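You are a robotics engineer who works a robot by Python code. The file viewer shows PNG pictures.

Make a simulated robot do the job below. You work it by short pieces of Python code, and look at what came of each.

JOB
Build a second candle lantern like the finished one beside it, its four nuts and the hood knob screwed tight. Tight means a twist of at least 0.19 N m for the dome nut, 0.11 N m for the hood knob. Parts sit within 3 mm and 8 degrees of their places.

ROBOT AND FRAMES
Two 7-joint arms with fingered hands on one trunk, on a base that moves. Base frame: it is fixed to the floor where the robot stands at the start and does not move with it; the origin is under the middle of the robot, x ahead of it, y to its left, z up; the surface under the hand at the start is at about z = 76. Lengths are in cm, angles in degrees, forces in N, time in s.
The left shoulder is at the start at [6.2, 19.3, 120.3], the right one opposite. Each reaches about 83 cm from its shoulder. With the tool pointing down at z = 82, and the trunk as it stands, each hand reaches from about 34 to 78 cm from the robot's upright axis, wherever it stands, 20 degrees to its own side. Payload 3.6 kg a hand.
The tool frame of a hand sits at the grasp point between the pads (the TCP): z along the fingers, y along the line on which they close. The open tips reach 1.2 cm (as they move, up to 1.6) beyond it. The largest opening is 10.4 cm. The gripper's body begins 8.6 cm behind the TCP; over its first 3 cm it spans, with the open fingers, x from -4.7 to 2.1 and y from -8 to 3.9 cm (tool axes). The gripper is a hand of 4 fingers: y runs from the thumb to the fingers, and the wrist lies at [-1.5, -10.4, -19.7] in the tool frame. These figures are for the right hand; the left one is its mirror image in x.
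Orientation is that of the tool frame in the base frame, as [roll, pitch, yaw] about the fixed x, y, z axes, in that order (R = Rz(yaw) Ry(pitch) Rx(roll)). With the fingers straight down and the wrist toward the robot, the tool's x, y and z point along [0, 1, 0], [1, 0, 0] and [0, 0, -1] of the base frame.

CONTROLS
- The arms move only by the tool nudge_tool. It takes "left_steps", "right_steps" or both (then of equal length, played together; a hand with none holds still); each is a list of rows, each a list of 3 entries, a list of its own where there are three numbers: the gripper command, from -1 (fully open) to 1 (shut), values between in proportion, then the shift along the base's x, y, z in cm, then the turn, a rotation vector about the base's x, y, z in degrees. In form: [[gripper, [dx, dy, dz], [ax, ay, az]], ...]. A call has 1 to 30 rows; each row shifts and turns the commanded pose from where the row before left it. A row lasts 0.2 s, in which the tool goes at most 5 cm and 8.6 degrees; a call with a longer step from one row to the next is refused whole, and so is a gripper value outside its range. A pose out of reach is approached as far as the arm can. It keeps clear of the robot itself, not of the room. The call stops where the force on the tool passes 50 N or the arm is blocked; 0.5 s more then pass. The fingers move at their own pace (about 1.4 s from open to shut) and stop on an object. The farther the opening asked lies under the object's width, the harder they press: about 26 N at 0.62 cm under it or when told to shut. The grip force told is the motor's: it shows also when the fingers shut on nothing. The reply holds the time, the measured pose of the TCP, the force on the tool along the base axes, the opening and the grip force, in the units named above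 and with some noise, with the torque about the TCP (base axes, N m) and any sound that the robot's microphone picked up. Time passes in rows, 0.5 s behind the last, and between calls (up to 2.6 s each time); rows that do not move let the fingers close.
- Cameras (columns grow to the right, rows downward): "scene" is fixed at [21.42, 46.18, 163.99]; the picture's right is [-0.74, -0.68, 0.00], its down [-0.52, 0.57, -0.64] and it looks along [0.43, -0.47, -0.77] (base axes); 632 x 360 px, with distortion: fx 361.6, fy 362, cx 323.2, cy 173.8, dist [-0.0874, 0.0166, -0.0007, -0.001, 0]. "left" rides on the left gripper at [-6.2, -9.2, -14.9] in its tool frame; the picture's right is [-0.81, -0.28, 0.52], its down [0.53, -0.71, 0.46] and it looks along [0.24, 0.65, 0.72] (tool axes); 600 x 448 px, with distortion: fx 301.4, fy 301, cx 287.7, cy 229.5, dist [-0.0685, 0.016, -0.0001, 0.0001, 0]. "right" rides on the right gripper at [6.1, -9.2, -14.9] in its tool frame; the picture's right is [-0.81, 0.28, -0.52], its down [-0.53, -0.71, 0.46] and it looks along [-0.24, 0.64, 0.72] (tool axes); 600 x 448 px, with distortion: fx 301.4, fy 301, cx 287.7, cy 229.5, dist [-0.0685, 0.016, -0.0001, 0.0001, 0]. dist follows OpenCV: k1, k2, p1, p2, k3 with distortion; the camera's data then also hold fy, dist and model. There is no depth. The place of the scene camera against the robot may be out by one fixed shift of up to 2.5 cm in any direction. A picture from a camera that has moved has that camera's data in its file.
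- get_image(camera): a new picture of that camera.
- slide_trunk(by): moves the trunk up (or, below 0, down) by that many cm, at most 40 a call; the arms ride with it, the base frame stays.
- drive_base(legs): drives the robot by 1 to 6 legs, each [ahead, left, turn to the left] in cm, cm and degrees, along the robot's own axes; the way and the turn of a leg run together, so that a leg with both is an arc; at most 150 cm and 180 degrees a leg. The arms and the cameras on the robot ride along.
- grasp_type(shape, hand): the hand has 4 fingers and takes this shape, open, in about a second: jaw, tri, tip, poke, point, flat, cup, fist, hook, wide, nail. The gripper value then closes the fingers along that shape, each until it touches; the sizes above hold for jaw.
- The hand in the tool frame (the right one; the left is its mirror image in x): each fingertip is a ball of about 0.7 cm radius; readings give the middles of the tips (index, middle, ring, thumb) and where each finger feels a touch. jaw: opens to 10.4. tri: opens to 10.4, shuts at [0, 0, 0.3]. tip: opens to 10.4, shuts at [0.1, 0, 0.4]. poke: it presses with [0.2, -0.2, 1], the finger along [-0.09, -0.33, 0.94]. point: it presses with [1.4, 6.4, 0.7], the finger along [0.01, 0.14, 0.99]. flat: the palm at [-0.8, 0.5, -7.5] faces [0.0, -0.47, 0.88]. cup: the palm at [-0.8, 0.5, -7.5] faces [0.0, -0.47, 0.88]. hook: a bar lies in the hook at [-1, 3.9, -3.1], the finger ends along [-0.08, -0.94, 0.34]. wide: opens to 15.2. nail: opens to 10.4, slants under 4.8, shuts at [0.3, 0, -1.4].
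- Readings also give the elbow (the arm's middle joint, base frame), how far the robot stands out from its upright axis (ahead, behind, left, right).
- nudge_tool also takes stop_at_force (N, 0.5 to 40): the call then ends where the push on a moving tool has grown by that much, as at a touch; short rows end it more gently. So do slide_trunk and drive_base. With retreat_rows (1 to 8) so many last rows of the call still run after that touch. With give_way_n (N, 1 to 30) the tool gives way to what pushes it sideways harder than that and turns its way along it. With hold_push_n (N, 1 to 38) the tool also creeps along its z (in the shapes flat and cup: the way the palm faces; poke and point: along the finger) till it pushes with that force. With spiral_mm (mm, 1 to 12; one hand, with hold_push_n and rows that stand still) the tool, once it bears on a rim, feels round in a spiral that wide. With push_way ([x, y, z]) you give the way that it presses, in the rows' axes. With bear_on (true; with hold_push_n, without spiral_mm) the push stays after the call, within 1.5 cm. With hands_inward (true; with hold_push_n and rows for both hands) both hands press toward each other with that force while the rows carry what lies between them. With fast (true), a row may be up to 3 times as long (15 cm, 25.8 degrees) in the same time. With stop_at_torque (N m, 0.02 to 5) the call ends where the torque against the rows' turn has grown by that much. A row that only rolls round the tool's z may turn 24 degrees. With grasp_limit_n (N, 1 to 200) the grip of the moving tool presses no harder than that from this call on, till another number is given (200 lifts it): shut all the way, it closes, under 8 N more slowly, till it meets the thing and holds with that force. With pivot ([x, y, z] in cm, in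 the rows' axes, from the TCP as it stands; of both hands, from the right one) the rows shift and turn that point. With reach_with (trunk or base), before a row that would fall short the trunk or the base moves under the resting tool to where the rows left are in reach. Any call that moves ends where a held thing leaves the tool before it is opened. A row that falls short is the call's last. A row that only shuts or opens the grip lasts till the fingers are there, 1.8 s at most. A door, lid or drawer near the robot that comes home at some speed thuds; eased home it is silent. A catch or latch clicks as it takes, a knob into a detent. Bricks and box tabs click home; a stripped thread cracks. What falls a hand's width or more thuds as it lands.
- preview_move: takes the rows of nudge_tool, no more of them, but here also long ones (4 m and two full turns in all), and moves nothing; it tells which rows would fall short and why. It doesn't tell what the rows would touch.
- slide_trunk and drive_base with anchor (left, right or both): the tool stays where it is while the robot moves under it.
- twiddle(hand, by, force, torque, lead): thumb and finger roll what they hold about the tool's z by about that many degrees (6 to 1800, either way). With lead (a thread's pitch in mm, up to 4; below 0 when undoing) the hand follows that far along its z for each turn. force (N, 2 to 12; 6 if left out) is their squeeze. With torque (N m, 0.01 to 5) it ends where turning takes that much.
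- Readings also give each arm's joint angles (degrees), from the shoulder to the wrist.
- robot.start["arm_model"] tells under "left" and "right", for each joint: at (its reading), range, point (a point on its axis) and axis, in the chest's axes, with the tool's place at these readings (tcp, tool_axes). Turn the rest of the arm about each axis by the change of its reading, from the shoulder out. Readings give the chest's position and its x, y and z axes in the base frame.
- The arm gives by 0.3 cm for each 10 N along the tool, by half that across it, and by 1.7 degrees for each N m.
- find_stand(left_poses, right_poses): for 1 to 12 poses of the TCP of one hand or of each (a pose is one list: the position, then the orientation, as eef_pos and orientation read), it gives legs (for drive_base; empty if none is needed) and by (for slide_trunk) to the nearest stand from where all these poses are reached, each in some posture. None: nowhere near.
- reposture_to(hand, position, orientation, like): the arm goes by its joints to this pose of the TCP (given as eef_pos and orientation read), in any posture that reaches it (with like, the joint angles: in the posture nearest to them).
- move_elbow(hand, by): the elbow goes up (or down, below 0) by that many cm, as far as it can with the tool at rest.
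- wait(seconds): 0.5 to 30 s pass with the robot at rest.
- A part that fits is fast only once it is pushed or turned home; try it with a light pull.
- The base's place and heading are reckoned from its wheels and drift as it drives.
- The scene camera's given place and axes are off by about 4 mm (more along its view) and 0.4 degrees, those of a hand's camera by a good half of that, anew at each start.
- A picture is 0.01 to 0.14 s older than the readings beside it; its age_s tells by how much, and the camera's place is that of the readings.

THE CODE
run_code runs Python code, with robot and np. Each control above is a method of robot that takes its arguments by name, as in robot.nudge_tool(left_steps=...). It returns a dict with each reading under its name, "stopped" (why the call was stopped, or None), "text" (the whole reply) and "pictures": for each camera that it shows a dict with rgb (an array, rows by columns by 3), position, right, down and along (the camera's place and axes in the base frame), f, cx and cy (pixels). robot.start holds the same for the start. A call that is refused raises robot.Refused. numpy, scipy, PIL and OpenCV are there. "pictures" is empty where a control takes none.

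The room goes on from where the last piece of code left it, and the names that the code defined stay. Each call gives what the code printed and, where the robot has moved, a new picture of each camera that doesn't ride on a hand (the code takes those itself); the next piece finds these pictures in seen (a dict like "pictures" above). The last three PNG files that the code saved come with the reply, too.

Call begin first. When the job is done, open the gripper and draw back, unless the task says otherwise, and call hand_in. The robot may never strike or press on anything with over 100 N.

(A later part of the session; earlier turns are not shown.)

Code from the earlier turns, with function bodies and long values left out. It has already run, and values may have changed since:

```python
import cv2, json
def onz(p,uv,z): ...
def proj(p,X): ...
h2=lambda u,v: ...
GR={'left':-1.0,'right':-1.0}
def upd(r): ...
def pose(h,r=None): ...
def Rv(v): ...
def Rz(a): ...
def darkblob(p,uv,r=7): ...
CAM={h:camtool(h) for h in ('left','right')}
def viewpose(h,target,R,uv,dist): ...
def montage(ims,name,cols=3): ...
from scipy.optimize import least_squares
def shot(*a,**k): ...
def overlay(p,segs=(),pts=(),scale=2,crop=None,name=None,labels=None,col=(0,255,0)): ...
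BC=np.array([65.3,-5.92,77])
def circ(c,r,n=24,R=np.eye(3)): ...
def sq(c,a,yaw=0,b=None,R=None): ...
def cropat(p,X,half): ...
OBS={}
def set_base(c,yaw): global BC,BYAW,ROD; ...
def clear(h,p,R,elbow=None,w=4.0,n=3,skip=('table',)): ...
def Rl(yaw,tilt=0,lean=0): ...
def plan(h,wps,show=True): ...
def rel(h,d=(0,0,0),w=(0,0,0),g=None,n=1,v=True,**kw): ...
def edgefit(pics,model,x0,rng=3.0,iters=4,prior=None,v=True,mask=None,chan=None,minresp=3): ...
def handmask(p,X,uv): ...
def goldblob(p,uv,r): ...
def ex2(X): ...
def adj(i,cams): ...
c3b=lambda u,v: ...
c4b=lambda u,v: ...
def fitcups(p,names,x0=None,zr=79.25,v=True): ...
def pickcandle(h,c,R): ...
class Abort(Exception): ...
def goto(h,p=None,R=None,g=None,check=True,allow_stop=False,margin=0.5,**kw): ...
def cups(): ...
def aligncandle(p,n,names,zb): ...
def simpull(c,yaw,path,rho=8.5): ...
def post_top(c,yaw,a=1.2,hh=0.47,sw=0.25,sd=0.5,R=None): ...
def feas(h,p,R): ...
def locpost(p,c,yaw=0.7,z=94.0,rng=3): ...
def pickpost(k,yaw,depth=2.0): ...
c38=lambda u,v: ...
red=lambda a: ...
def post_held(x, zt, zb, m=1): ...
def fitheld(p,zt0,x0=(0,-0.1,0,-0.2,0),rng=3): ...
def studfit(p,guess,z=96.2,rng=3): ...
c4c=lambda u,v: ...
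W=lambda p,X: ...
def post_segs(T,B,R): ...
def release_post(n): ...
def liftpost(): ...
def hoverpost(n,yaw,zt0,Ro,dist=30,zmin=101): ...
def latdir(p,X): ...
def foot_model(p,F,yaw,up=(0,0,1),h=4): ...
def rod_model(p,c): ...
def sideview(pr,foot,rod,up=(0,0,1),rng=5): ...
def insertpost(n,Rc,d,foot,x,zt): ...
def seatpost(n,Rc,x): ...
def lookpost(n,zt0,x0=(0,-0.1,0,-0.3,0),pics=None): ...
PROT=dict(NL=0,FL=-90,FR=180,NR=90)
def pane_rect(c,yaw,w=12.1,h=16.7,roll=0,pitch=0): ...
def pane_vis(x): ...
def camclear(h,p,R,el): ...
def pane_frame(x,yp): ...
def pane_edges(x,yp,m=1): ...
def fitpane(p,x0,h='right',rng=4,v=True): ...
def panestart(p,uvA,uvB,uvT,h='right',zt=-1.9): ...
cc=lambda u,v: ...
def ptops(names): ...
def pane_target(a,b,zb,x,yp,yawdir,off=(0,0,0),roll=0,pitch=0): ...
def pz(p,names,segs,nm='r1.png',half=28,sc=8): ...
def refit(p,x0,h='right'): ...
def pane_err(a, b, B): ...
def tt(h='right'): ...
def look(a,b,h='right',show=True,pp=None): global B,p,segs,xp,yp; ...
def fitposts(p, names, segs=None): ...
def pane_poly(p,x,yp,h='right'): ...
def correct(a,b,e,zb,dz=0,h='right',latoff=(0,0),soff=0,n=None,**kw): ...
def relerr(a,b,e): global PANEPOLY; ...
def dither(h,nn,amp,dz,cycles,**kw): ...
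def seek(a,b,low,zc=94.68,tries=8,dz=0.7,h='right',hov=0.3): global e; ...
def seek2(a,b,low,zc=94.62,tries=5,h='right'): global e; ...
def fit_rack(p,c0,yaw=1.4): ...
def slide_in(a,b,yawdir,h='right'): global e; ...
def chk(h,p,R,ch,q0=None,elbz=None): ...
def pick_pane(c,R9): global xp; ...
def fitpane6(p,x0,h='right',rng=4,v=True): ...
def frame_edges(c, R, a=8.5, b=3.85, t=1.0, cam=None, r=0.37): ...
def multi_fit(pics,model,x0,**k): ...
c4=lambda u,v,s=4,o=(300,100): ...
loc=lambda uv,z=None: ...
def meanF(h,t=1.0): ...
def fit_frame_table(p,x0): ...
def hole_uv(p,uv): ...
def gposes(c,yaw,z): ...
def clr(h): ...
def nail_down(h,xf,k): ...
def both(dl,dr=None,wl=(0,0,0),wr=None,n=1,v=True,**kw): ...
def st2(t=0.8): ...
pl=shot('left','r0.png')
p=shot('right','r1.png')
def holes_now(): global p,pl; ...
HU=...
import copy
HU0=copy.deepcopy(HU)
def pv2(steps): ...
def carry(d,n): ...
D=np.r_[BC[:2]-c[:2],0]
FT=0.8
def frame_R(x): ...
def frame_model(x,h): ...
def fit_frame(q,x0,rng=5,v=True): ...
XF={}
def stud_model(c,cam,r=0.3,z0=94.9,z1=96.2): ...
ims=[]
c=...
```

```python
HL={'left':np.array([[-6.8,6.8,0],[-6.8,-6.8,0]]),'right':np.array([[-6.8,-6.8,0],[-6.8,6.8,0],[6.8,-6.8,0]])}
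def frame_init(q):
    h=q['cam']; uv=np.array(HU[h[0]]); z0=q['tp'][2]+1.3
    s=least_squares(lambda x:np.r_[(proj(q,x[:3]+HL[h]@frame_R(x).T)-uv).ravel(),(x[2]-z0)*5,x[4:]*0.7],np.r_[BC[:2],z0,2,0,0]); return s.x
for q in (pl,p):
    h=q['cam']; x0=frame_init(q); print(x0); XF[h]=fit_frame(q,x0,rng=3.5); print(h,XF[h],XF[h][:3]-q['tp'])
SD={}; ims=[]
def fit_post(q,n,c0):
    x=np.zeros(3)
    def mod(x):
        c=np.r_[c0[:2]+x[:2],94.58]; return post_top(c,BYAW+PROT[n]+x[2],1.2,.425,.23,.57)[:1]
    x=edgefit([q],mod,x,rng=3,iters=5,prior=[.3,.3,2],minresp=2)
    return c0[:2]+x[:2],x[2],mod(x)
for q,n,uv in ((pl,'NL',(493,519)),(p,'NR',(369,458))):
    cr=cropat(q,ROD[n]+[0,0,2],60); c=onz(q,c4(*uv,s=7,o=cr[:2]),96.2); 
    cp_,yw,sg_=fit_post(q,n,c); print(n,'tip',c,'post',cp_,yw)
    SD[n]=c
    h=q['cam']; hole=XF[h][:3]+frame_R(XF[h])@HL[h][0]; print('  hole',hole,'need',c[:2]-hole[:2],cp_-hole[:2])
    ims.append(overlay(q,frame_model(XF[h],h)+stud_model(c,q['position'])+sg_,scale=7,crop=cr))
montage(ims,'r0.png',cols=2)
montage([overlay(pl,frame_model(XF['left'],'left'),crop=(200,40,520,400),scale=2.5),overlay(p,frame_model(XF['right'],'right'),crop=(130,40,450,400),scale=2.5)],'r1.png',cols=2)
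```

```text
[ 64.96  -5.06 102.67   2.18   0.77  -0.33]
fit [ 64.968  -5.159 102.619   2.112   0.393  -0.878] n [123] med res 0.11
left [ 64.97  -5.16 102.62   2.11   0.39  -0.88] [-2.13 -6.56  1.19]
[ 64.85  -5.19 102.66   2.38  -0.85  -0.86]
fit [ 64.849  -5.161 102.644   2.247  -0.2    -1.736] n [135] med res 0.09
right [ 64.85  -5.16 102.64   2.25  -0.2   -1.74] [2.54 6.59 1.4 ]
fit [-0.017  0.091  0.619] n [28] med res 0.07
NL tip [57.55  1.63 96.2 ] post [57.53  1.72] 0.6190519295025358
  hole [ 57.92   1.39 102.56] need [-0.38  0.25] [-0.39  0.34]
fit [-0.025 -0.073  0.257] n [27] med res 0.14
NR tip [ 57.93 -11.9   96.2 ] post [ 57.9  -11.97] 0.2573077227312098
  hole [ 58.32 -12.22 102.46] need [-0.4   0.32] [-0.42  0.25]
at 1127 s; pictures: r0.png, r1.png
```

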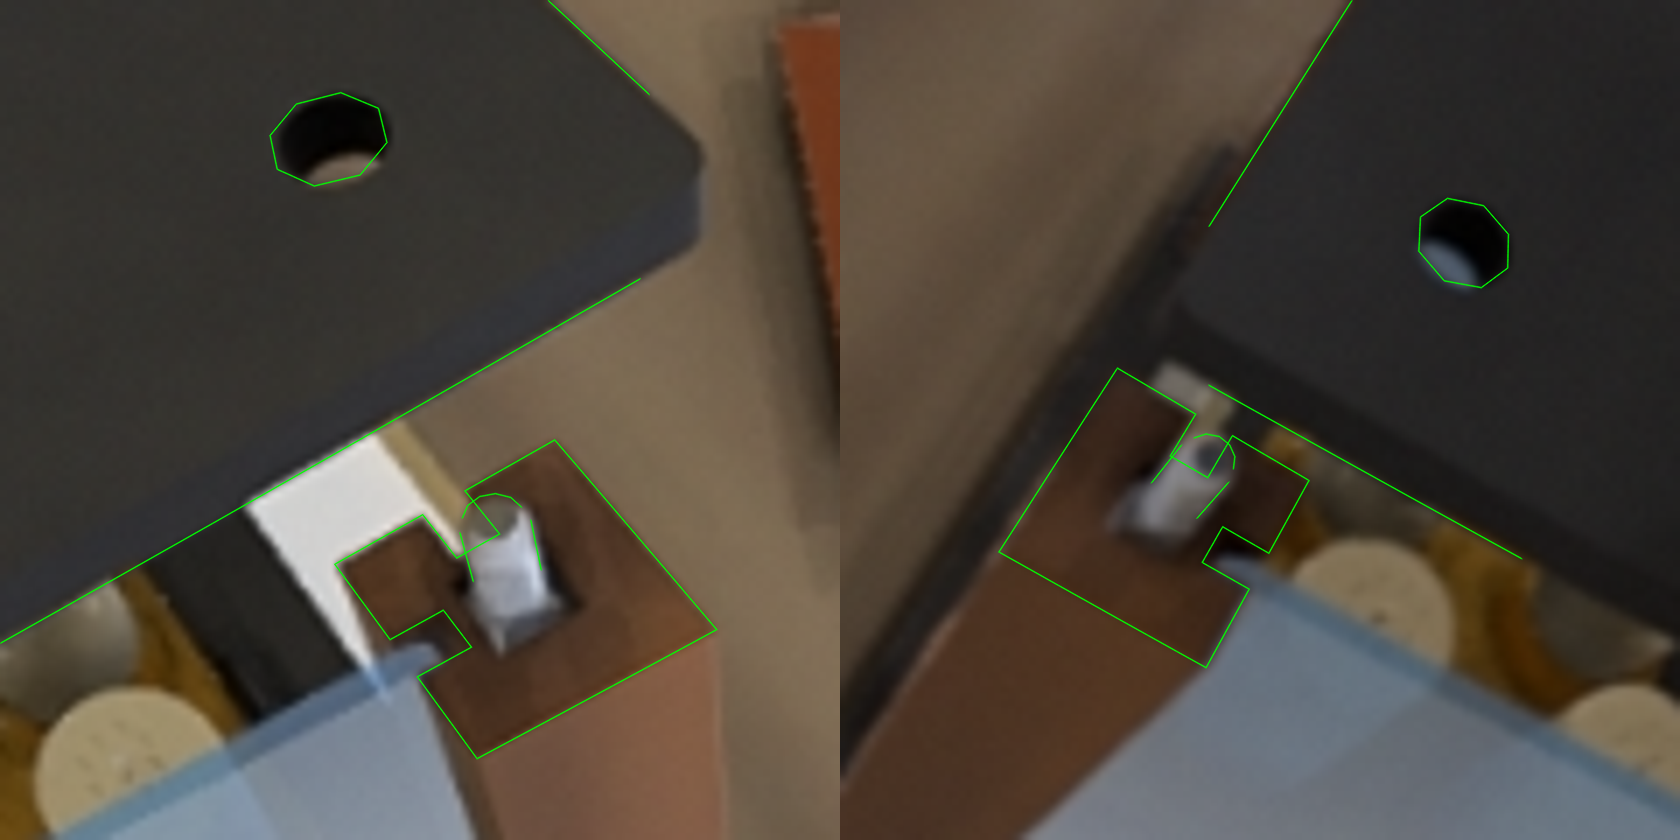

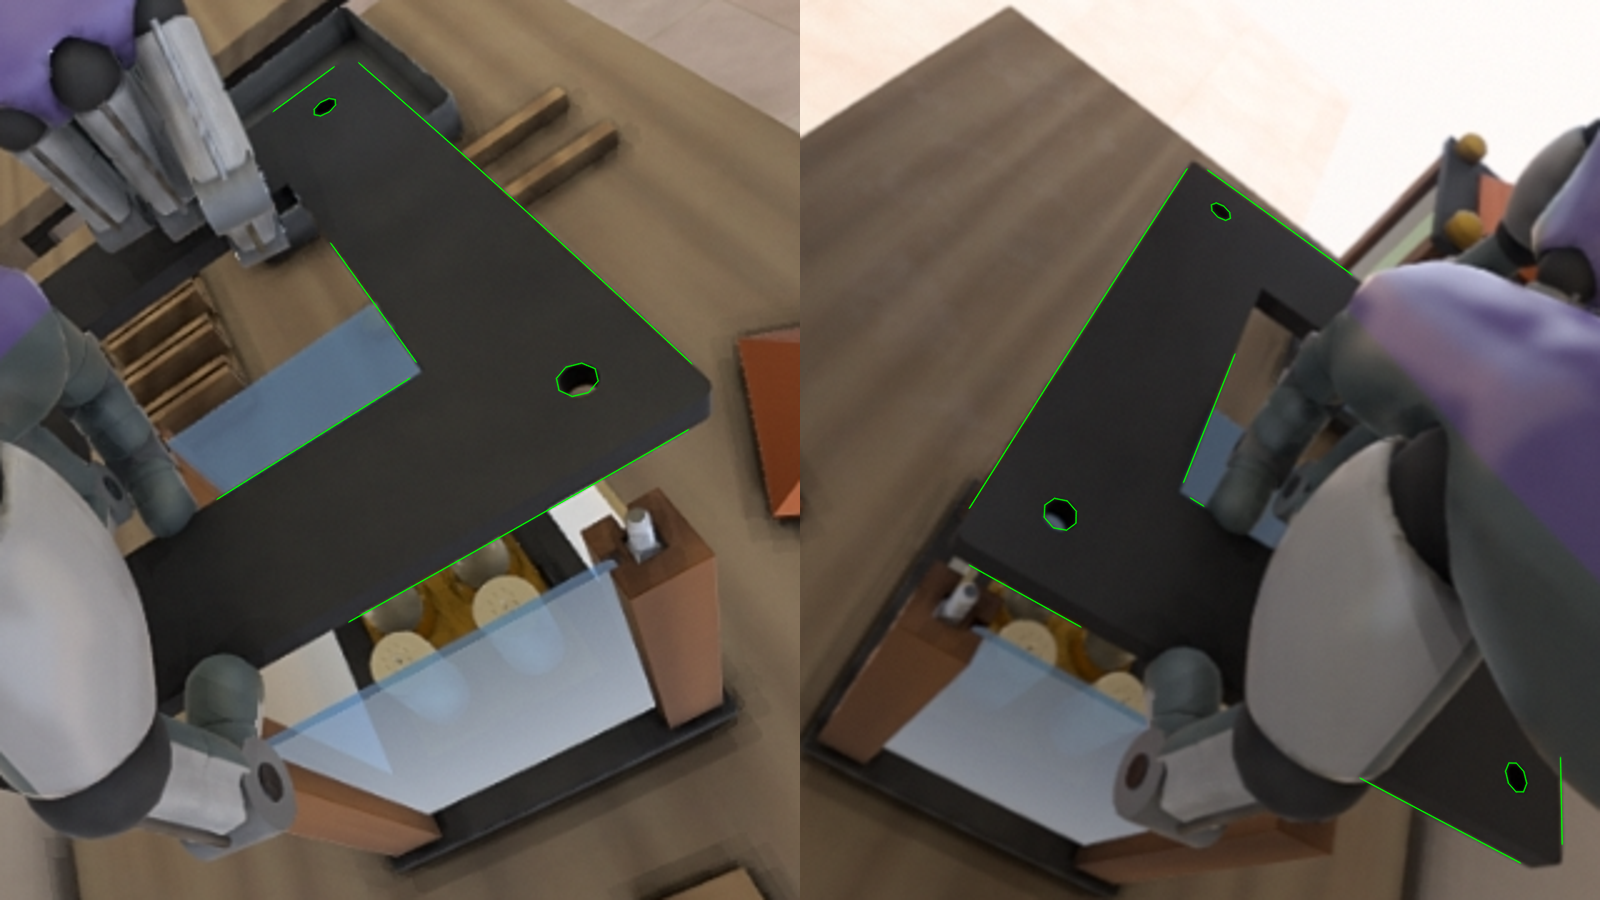

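```python
PO={'NL':np.array([57.53,1.72]),'NR':np.array([57.9,-11.97])}
def occl_mask(q,xf):
    R=frame_R(xf); P=proj(q,np.concatenate([sq(xf[:3],8.5,R=R),sq(xf[:3]-R[:,2]*FT,8.5,R=R)])); hull=cv2.convexHull(P.astype(np.float32))
    return lambda pp,X,uv: np.array([cv2.pointPolygonTest(hull,(float(u),float(v)),True)<-2.5 for u,v in uv])&handmask(pp,X,uv)
def post_lines(n,c,yw,h):
    m=1 if h=='left' else -1; R=Rz(BYAW+yw)
    f=lambda X:np.r_[c,0]+(np.array(X,float)*[1,m,1])@R.T
    return [f([[-1.2,1.2,94.4],[-1.2,1.2,88]]),f([[1.2,1.2,94.4],[1.2,1.2,88]])]
def measure(show=True):
    holes_now(); ims=[]; need={}
    for q,n in ((pl,'NL'),(p,'NR')):
        h=q['cam']; XF[h]=fit_frame(q,frame_init(q),rng=3.5,v=False)
        def mod(x): return post_top(np.r_[PO[n]+x[:2],94.58],BYAW+PROT[n]+0.4,1.2,.425,.23,.57)[:1]+post_lines(n,PO[n]+x[:2],0.4,h)
        x=edgefit([q],mod,[0,0],rng=4,iters=6,prior=[.3,.3],minresp=2,mask=occl_mask(q,XF[h]))
        hole=XF[h][:3]+frame_R(XF[h])@(HL[h][0]-[0,0,FT]); need[n]=PO[n]+x-hole[:2]
        print(n,'frame',XF[h],'hole',hole,'post',PO[n]+x,'need',need[n])
        ims.append(overlay(q,mod(x),scale=7,crop=cropat(q,hole+[0,0,-1.5],60)))
    if show: montage(ims,'r0.png',cols=2)
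    return need
both((-0.4,0.29,-2.0),n=5)
need=measure()
```

```text
L [66.71  1.5  99.33] R [ 61.89 -11.57  99.32] d [ 4.82 13.07  0.01] Fl [ 0.66  1.44 -1.82] Fr [-0.78 -1.6  -2.32] w 3.35 3.29
     touch z [-1.11, None, None, -1.01] [-0.98, None, None, -0.84] 
pic 269 left
pic 270 right
l [[-2.4, -0.7], [-2.3, 2.1]]
r [[-0.2, 0.6], [-2.5, 0.3], [0.2, -1.9]]
fit [ 0.23 -0.02] n [39] med res 0.05
NL frame [ 64.57  -4.98 100.56   2.59   0.11  -0.15] hole [57.47  1.51 99.75] post [57.76  1.7 ] need [0.29 0.19]
fit [-0.052 -0.107] n [35] med res 0.07
NR frame [ 64.53  -5.04 100.52   2.68  -0.01  -0.65] hole [ 58.06 -12.15  99.64] post [ 57.85 -12.08] need [-0.21  0.07]
at 1129 s; pictures: scene, r0.png
```

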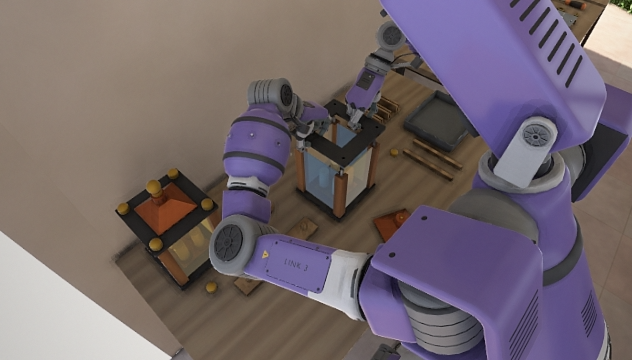

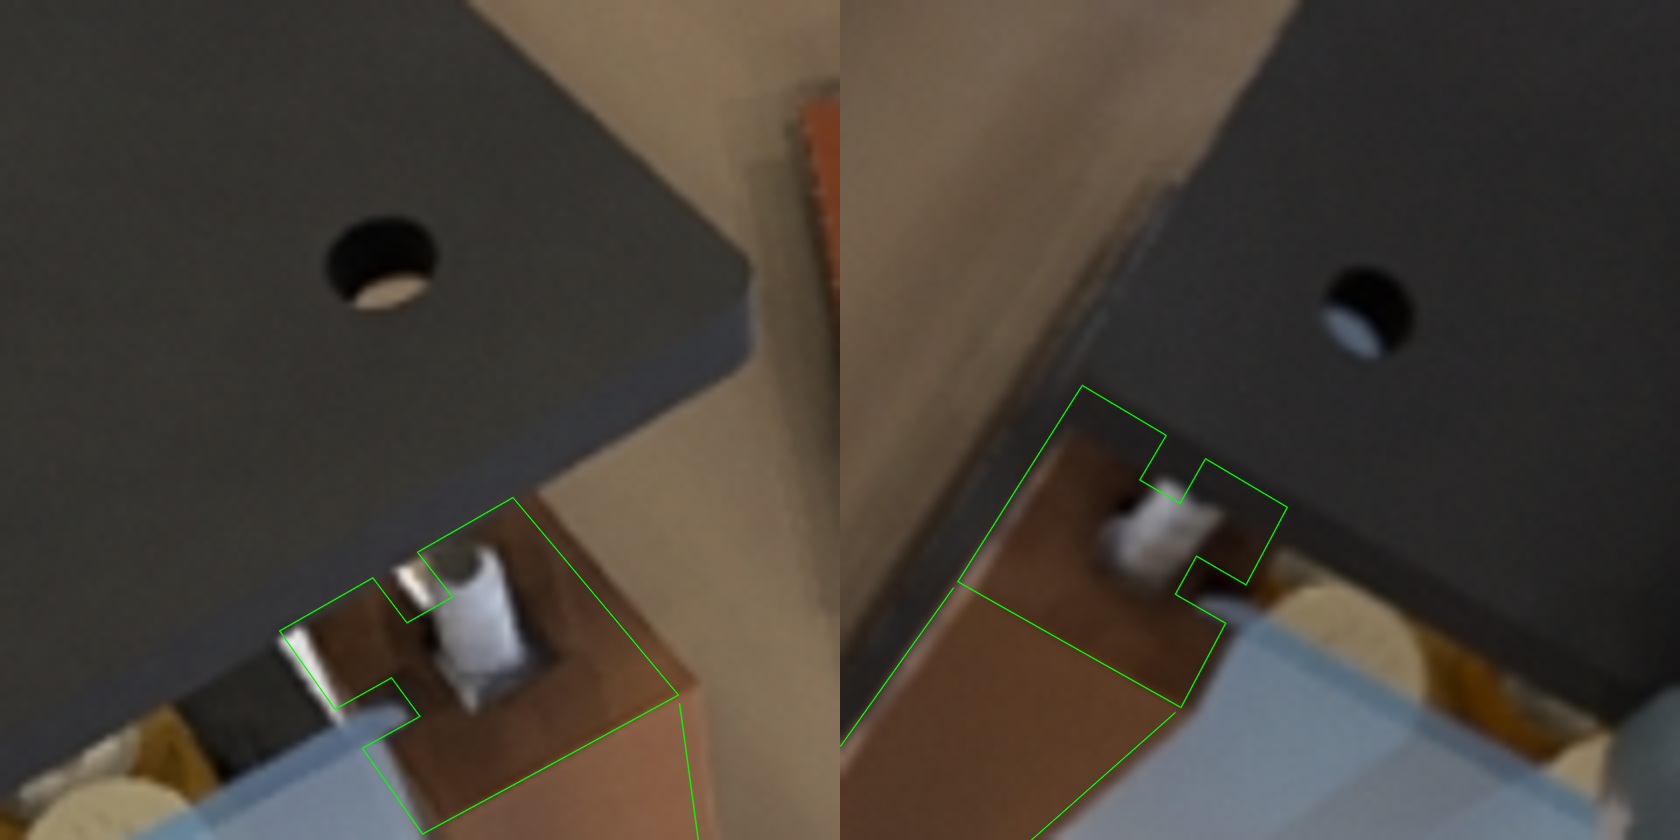

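```python
def post_lines(n,c,yw,h):
    R=Rz(BYAW+yw); f=lambda X:np.r_[c,0]+np.array(X,float)@R.T
    if h=='left': return [f([[-1.2,1.2,94.4],[-1.2,1.2,88]]),f([[-1.2,-1,94.58],[-1.2,1.1,94.58]]),f([[-1.1,1.2,94.58],[1.1,1.2,94.58]])]
    return [f([[1.2,-1.2,94.4],[1.2,-1.2,88]]),f([[-1.1,-1.2,94.58],[1.1,-1.2,94.58]]),f([[1.2,-1.1,94.58],[1.2,-.3,94.58]])]
def measure(show=True,new=True):
    if new: holes_now()
    ims=[]; need={}
    for q,n in ((pl,'NL'),(p,'NR')):
        h=q['cam']; XF[h]=fit_frame(q,frame_init(q),rng=3.5,v=False)
        mod=lambda x: post_lines(n,PO[n]+x[:2],0.4,h)
        x=edgefit([q],mod,[0,0],rng=2.5,iters=6,prior=[.3,.3],minresp=1.5,mask=occl_mask(q,XF[h]))
        hole=XF[h][:3]+frame_R(XF[h])@(HL[h][0]-[0,0,FT]); need[n]=PO[n]+x-hole[:2]
        print(n,'frame',XF[h],'hole',hole,'post',PO[n]+x,'need',need[n])
        ims.append(overlay(q,mod(x),scale=7,crop=cropat(q,hole+[0,0,-1.5],60)))
    if show: montage(ims,'r0.png',cols=2)
    return need
def fmove(need,dz=0,n=3,**kw):
    a,b=need['NL'],need['NR']; w=-np.degrees((a[0]-b[0])/13.6); m=(a+b)/2
    piv=np.r_[(PO['NL']+PO['NR'])/2,0]; out=[]
    for h in ('left','right'):
        r_=pose(h)[0]-piv; r_[2]=0; out.append(np.r_[m,dz]+Rz(w)@r_-r_)
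    print('fmove',out,w); return both(out[0],out[1],(0,0,w),n=n,**kw)
need=measure(new=False)
fmove(need)
need=measure()
```

```text
fit [ 0.033 -0.022] n [35] med res 0.09
NL frame [ 64.57  -4.98 100.56   2.59   0.11  -0.15] hole [57.47  1.51 99.75] post [57.56  1.7 ] need [0.09 0.19]
fit [ 0.092 -0.106] n [30] med res 0.05
NR frame [ 64.53  -5.04 100.52   2.68  -0.01  -0.65] hole [ 58.06 -12.15  99.64] post [ 57.99 -12.08] need [-0.07  0.07]
fmove [array([0.09, 0.02, 0.  ]), array([-0.07,  0.08,  0.  ])] -0.6916707742003156
L [66.71  1.47 99.4 ] R [ 61.84 -11.44  99.22] d [ 4.87 12.91  0.18] Fl [ 1.29  1.93 -1.52] Fr [-1.3  -2.07 -2.59] w 3.35 3.3
     touch z [-1.12, None, None, -1.0] [-1.02, None, None, -0.9] 
pic 271 left
pic 272 right
l [[-2.1, 1.1], [-1.1, 1.9]]
r [[-0.2, 0.1], [-1.1, 0.8], [-0.6, -0.4]]
fit [0.019 0.058] n [34] med res 0.23
NL frame [ 64.53  -4.92 100.48   1.46   0.3    0.15] hole [57.56  1.71 99.73] post [57.55  1.78] need [-0.01  0.06]
fit [ 0.157 -0.094] n [30] med res 0.08
NR frame [ 64.58  -5.03 100.55   1.43  -0.04  -0.47] hole [ 57.96 -12.    99.7 ] post [ 58.06 -12.06] need [ 0.1  -0.07]
at 1131 s; pictures: scene, r0.png
```

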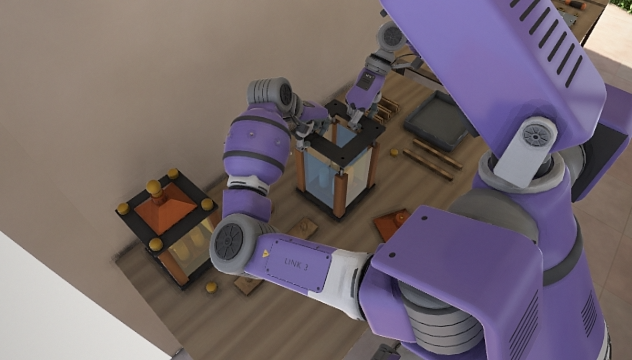

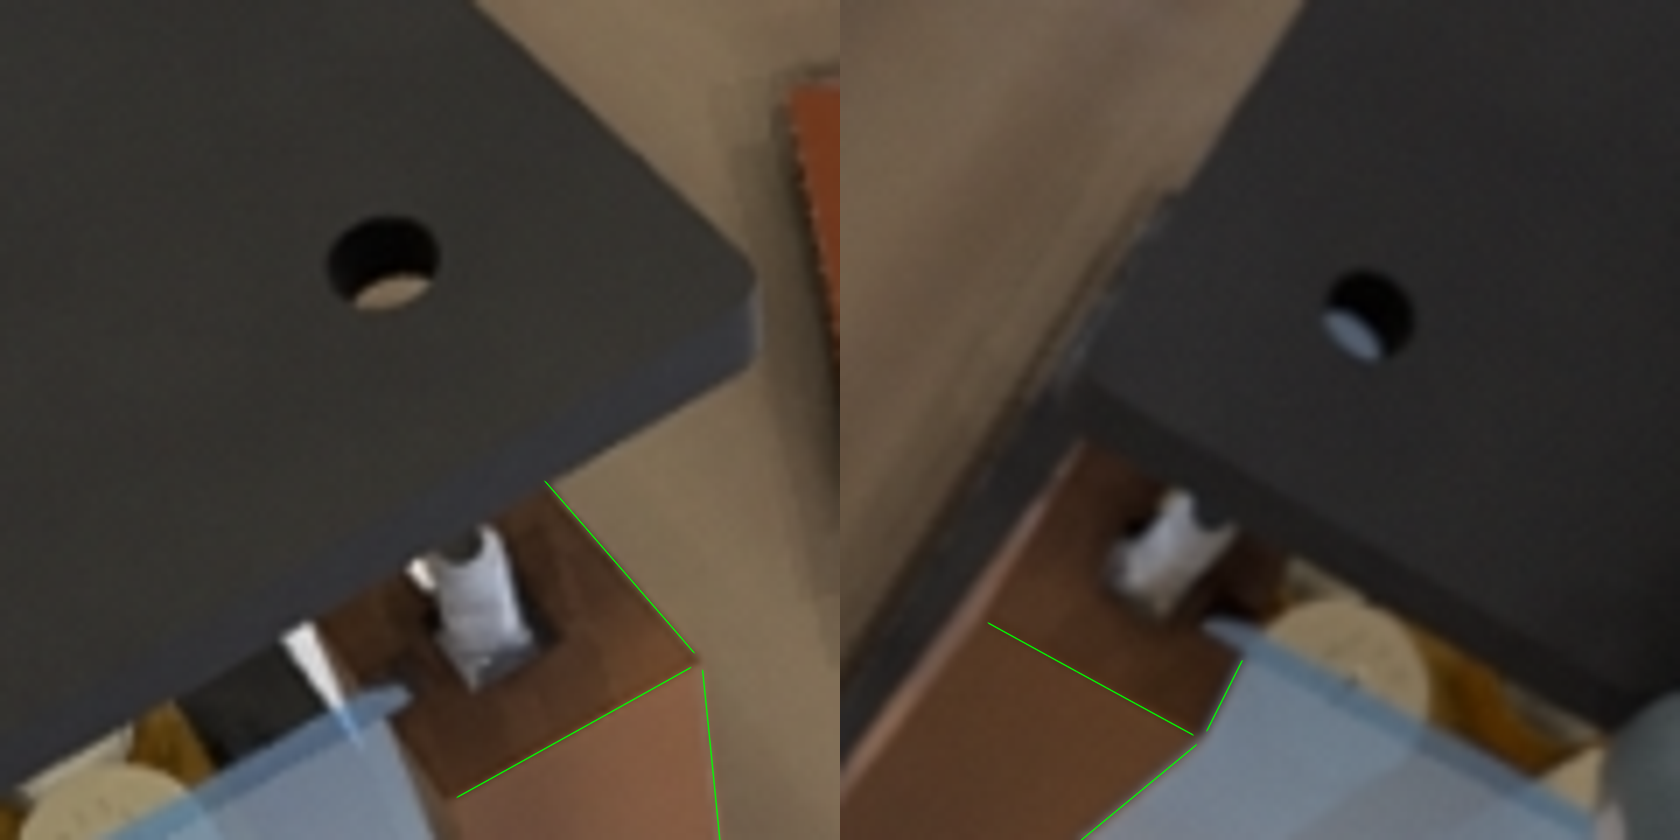

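```python
both((0,0.03,-3.25),(0,-0.03,-3.15),n=8,stop_at_force=4)
need=measure()
```

```text
L [66.87  1.59 95.91] R [ 61.97 -11.35  96.05] d [ 4.9  12.94 -0.14] Fl [ 0.63  2.96 -1.59] Fr [-0.63 -3.31 -2.24] w 3.35 3.3
     touch z [-1.12, None, None, -0.94] [-0.98, None, None, -0.91] 
pic 273 left
pic 274 right
l [[-3.0, -0.2], [-2.9, 1.3]]
r [[0.0, 0.7], [-1.5, 0.6], [-1.6, -0.4]]
fit [0.068 0.055] n [29] med res 0.12
NL frame [64.68 -4.79 97.33  1.67  0.    0.65] hole [57.67  1.81 96.61] post [57.6   1.77] need [-0.07 -0.04]
fit [0.126 0.064] n [29] med res 0.06
NR frame [64.64 -4.93 97.44  1.69 -0.13  0.26] hole [ 58.04 -11.93  96.68] post [ 58.03 -11.91] need [-0.02  0.02]
at 1134 s; pictures: scene, r0.png
```

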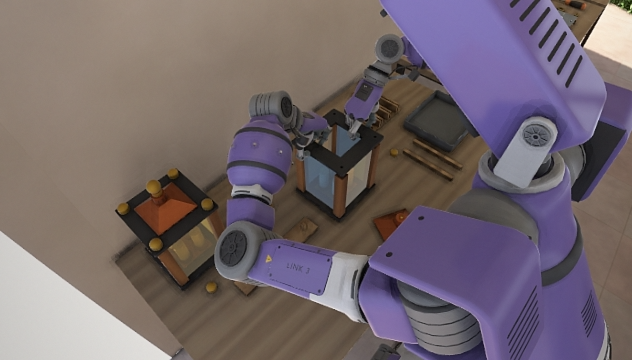

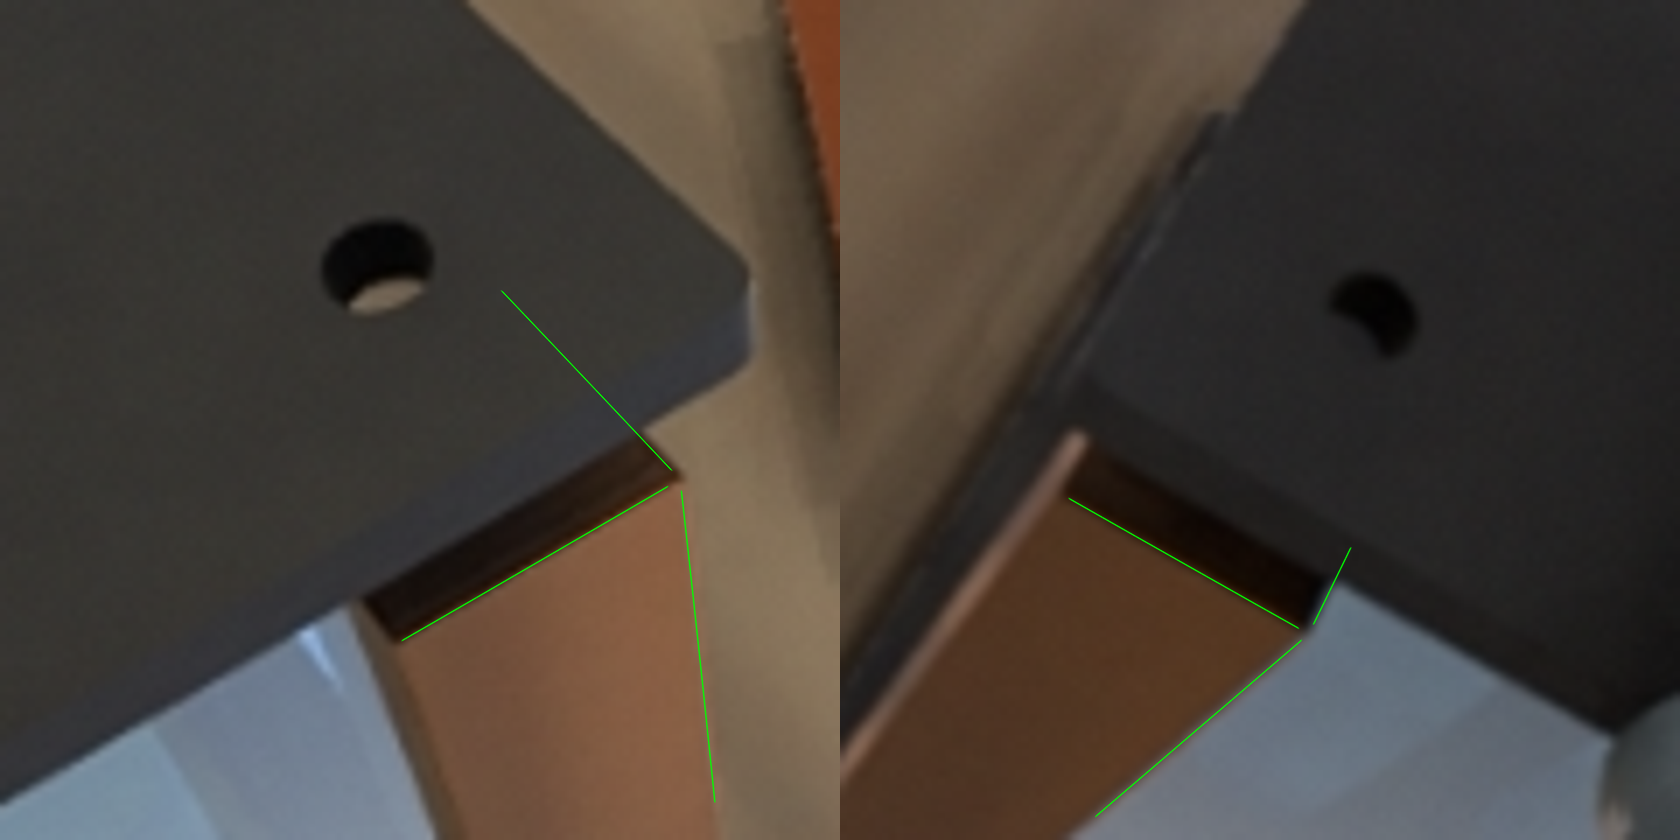

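```python
both((-0.07,0.03,-1.0),(-0.07,-0.03,-1.05),n=8,stop_at_force=3)
need=measure()
```

```text
L [66.66  1.54 95.09] R [ 61.92 -11.4   95.19] d [ 4.74 12.94 -0.1 ] Fl [ 0.11  1.59 -2.17] Fr [ 0.27 -1.84 -2.22] w 3.35 3.32
     touch z [-1.06, None, None, -0.93] [-1.01, None, None, -0.91] 
pic 275 left
pic 276 right
l [[-0.9, -0.0], [-1.9, 1.3]]
r [[-1.3, -0.9], [-1.9, -0.5], [0.3, -2.2]]
fit [ 0.022 -0.012] n [21] med res 0.19
NL frame [64.48 -4.88 96.35  1.69  0.27  0.22] hole [57.48  1.72 95.61] post [57.55  1.71] need [ 0.07 -0.01]
fit [ 0.066 -0.025] n [21] med res 0.07
NR frame [64.5  -4.88 96.51  1.8   0.28 -0.65] hole [ 57.93 -11.89  95.6 ] post [ 57.97 -11.99] need [ 0.04 -0.11]
at 1137 s; pictures: scene, r0.png
```

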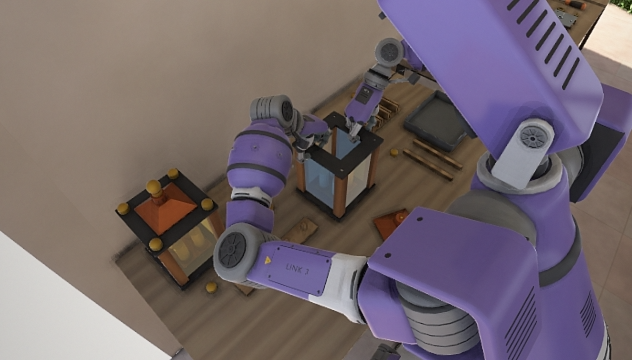

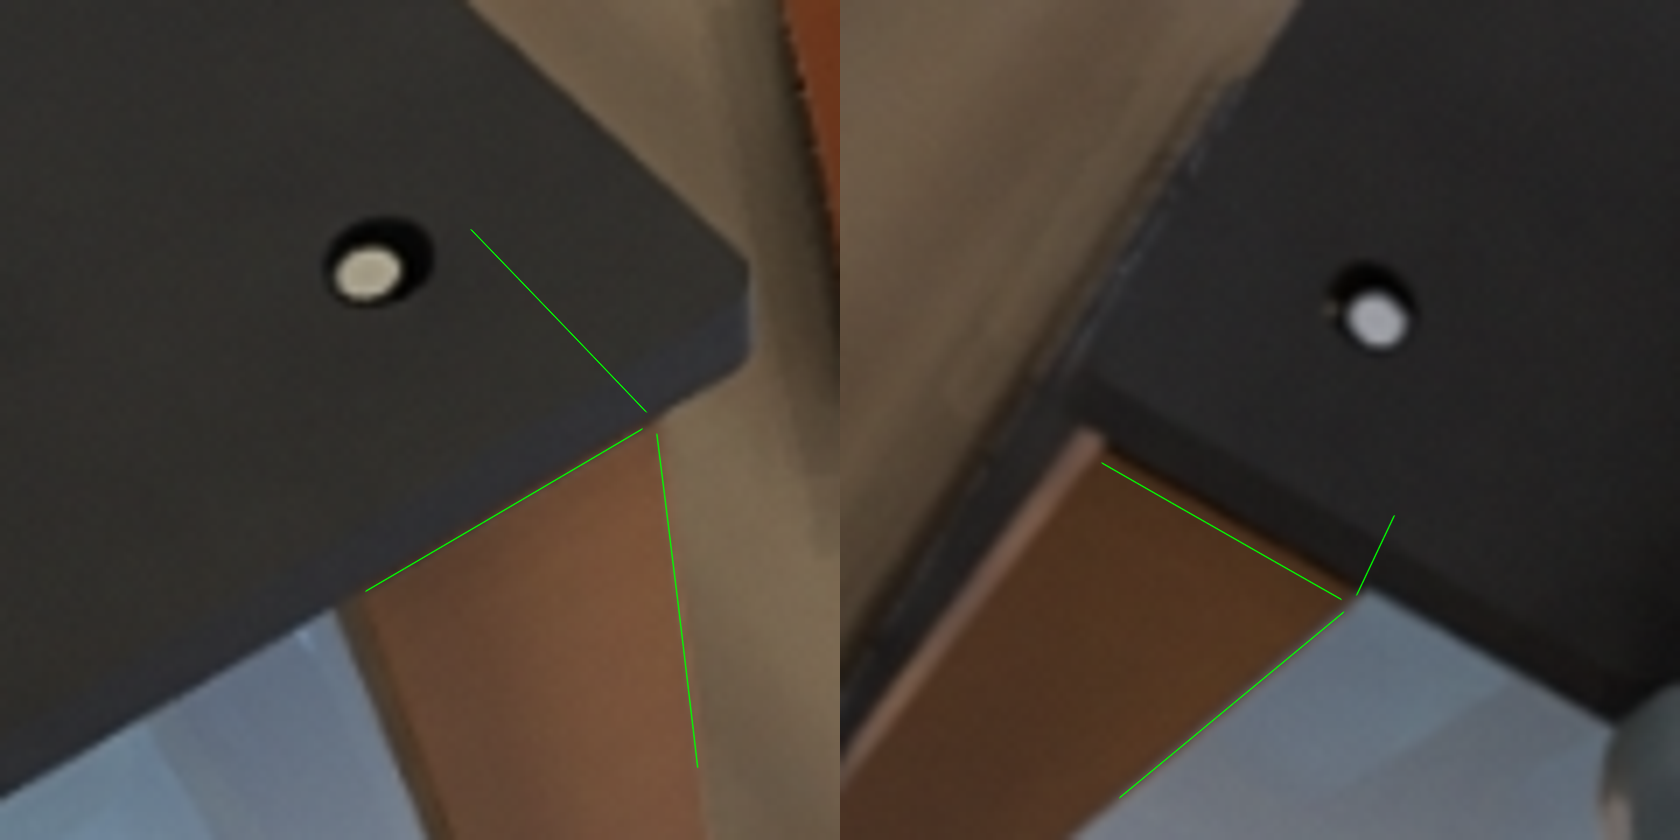

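```python
both((0.03,0,-1.5),(0.03,0,-1.55),n=10,stop_at_force=4)
pl=shot('left','r0.png'); p=shot('right','r1.png')
```

```text
STOP stopped in row 9 (right hand): the force on the tool changed by as much as was asked; the commanded pose now lies on the row's line, as far along as the tool got
L [66.8   1.75 94.15] R [ 61.98 -11.4   94.14] d [ 4.82 13.15  0.01] Fl [ 0.04  0.81 -2.43] Fr [ 0.38 -0.82 -1.78] w 3.33 3.34
     touch z [-1.09, None, None, -0.88] [-1.0, None, None, -0.85] 
pic 277 left
pic 278 right
at 1141 s; pictures: scene, r0.png, r1.png
```

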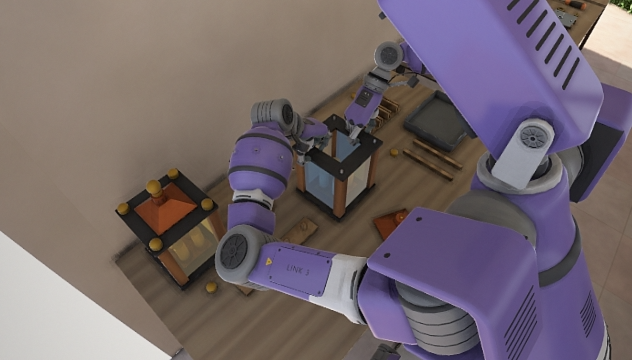

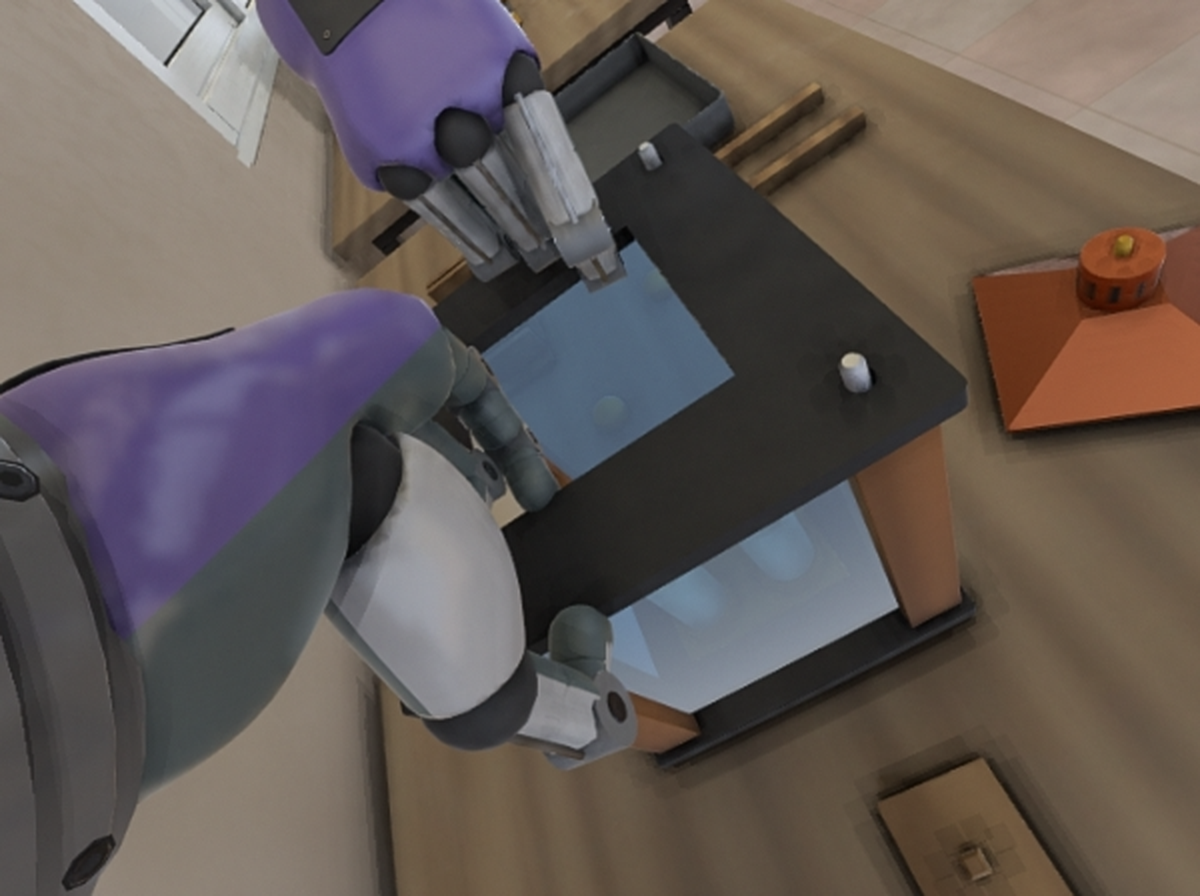

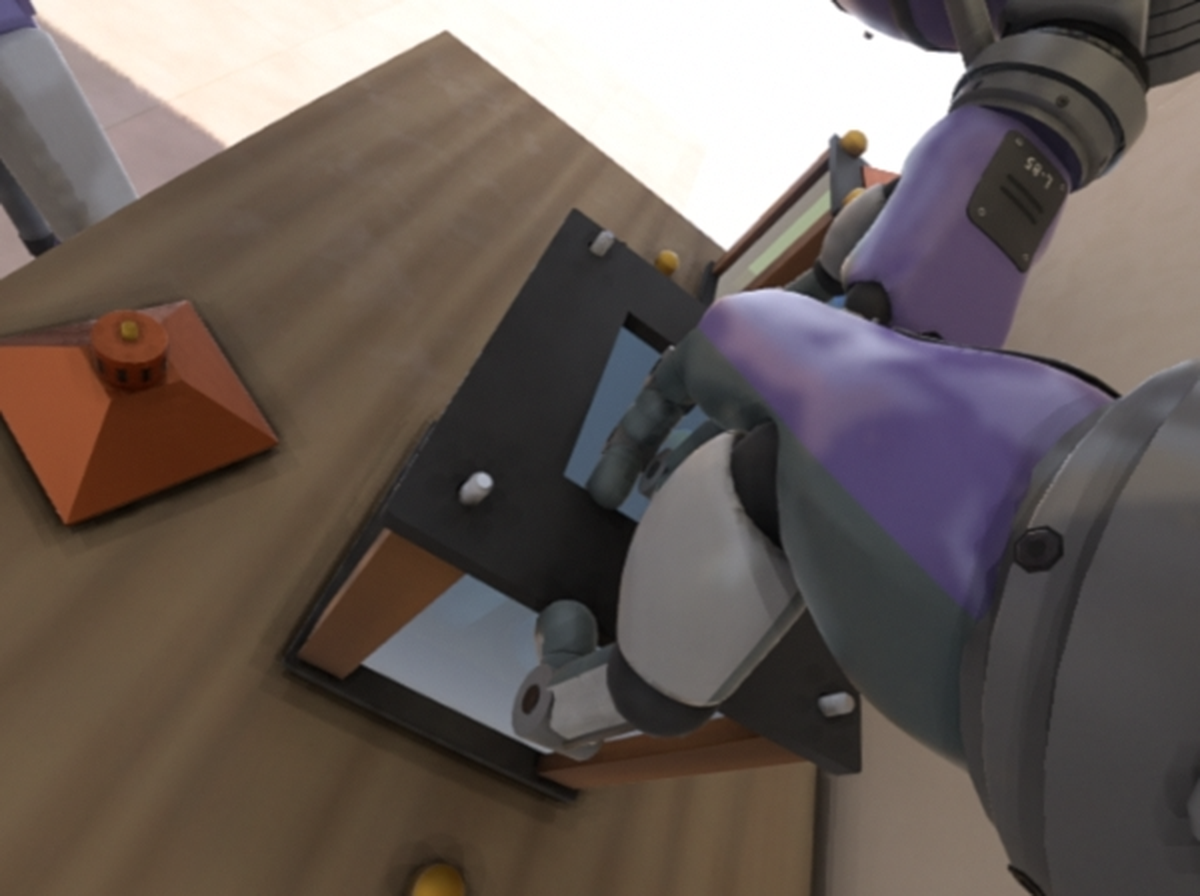

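```python
both((0,0,-0.12),n=2)
GR['left']=GR['right']=0.03
both((0,0,0),n=3)
both((0,0,8),n=6,stop_at_force=5)
goto('left',pose('left')[0]+[-3,9,2]); goto('right',pose('right')[0]+[2,-9,2])
pl=shot('left','r0.png'); p=shot('right','r1.png')
```

```text
L [66.79  1.74 94.14] R [ 61.95 -11.38  94.1 ] d [ 4.84 13.12  0.04] Fl [ 0.43  2.34 -0.15] Fr [ 0.97 -2.54 -0.05] w 3.33 3.34
     touch z [-1.07, None, None, -0.88] [-1.03, None, None, -0.93] 
L [66.58  1.5  93.99] R [ 61.85 -11.22  94.08] d [ 4.73 12.72 -0.09] Fl [-0.07 -0.01  0.05] Fr [-0.06  0.15  0.22] w 5.05 5.03
     touch z [None, None, None, None] [None, None, None, None] 
L [ 66.65   1.59 101.99] R [ 61.8  -11.39 101.96] d [ 4.85 12.98  0.03] Fl [ 0.17 -0.03  0.31] Fr [0.03 0.45 0.05] w 5.05 5.03
     touch z [None, None, None, None] [None, None, None, None] 
left t 1150.6 pos [63.8, 10.5, 103.94] ori [180.0, 0.0, 1.6] F [0.2, 0.5, 0.7] M [0.06, -0.02, -0.01] w 5.05 gf 0.0 stop None
right t 1152.1 pos [63.81, -20.2, 104.01] ori [179.9, -0.1, -177.8] F [0.1, -0.1, 0.3] M [0.0, -0.06, 0.0] w 5.03 gf 0.0 stop None
pic 279 left
pic 280 right
at 1153 s; pictures: scene, r0.png, r1.png
```

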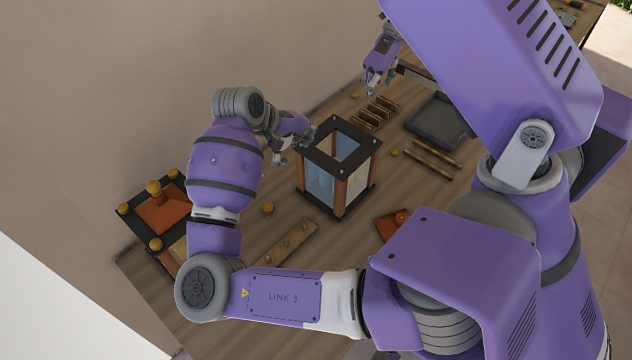

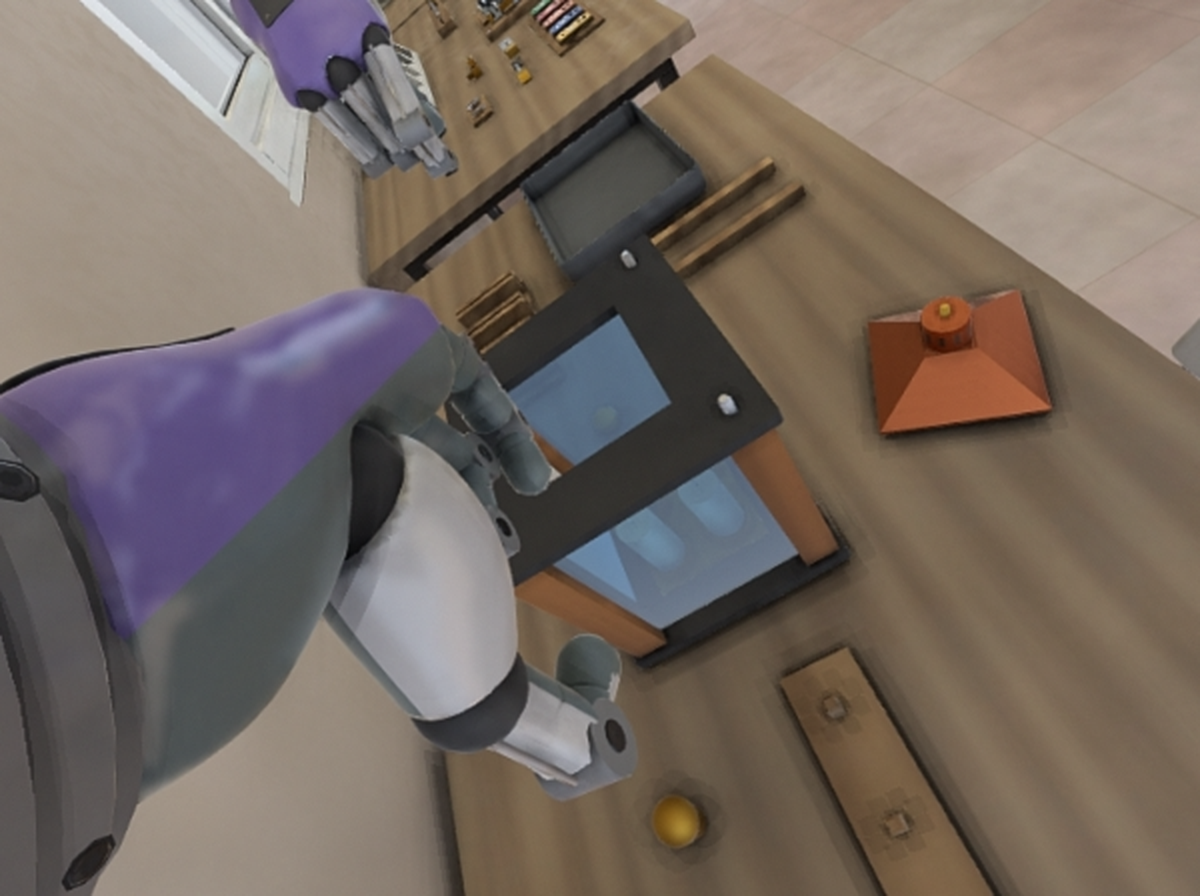

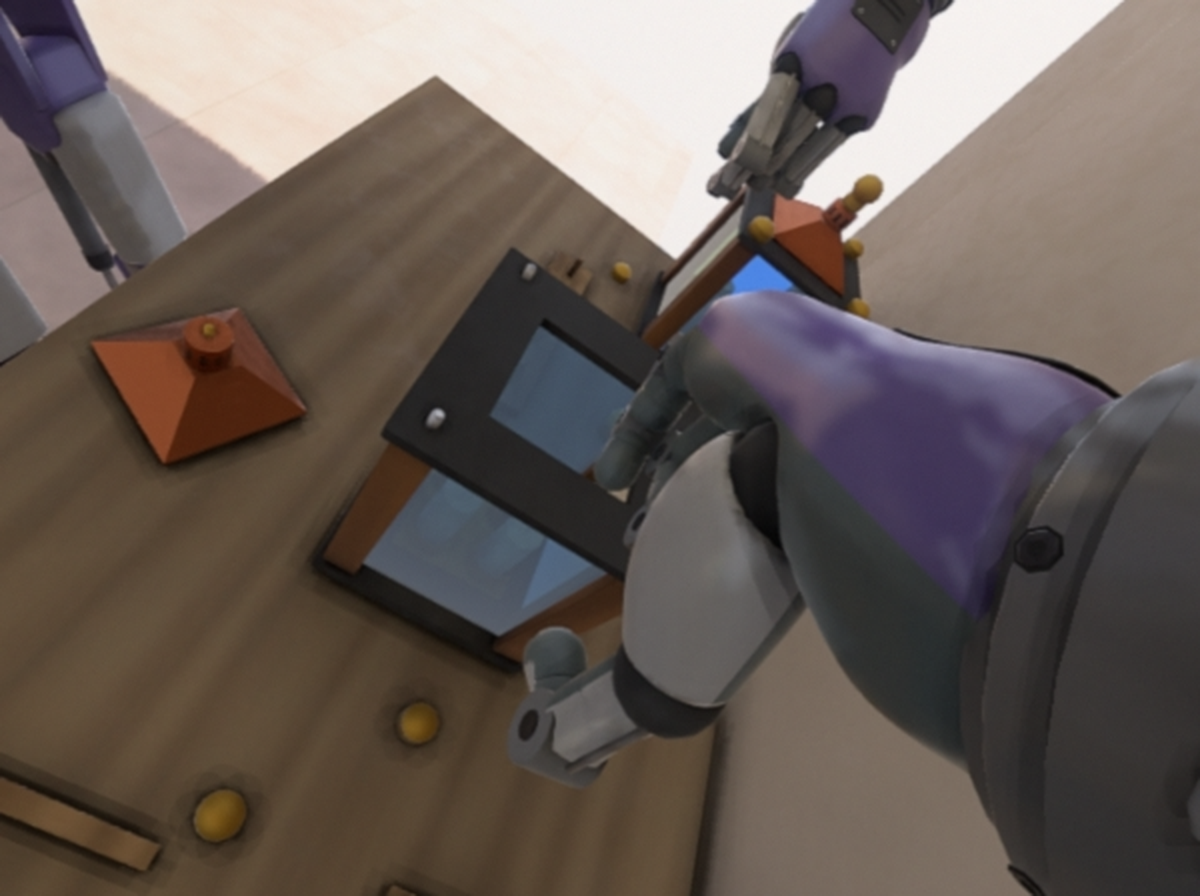

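```python
set_base((64.55,-4.95),1.6)
for k in ['PNL','PFL','PNR','PFR','paneL','paneR','paneB','paneF']: OBS.pop(k,None)
OBS['lantern']=(np.array([55.8,-13.7,76.]),np.array([73.3,3.8,95.4]))
r=upd(robot.grasp_type(shape='tip',hand='right')); GR['right']=-1
rel('right',g=0.2,n=1,v=False)
n3=np.array([60.1,-28.55,76.8])
for R_,uv,d in ((Rl(20,20),(150,260),16),(Rl(0,20),(150,260),16),(Rl(30,25),(140,280),16)):
    q=viewpose('right',n3,R_,uv,d); print(q,q+R_@CAM['right'][0],clear('right',q,R_))
    plan('right',[((q[0],q[1],max(q[2],100)),R_),(q,R_)])
```

```text
[ 65.09 -34.32  77.47] [ 50.06 -33.32  88.31] [('index-panes', 2.7), ('knuck-panes', 3.5), ('palm-panes', 4.8)]
every row is in reach
[ 62.82 -35.68  77.47] [ 49.04 -29.6   88.31] [('index-panes', 4.8), ('palm-table', 5.8), ('knuck-table', 6.2)]
every row is in reach
[ 66.48 -32.94  78.45] [ 50.73 -35.01  88.05] [('index-panes', 1.8), ('knuck-panes', 3.4), ('palm-panes', 4.4)]
every row is in reach
at 1156 s; pictures: scene
```

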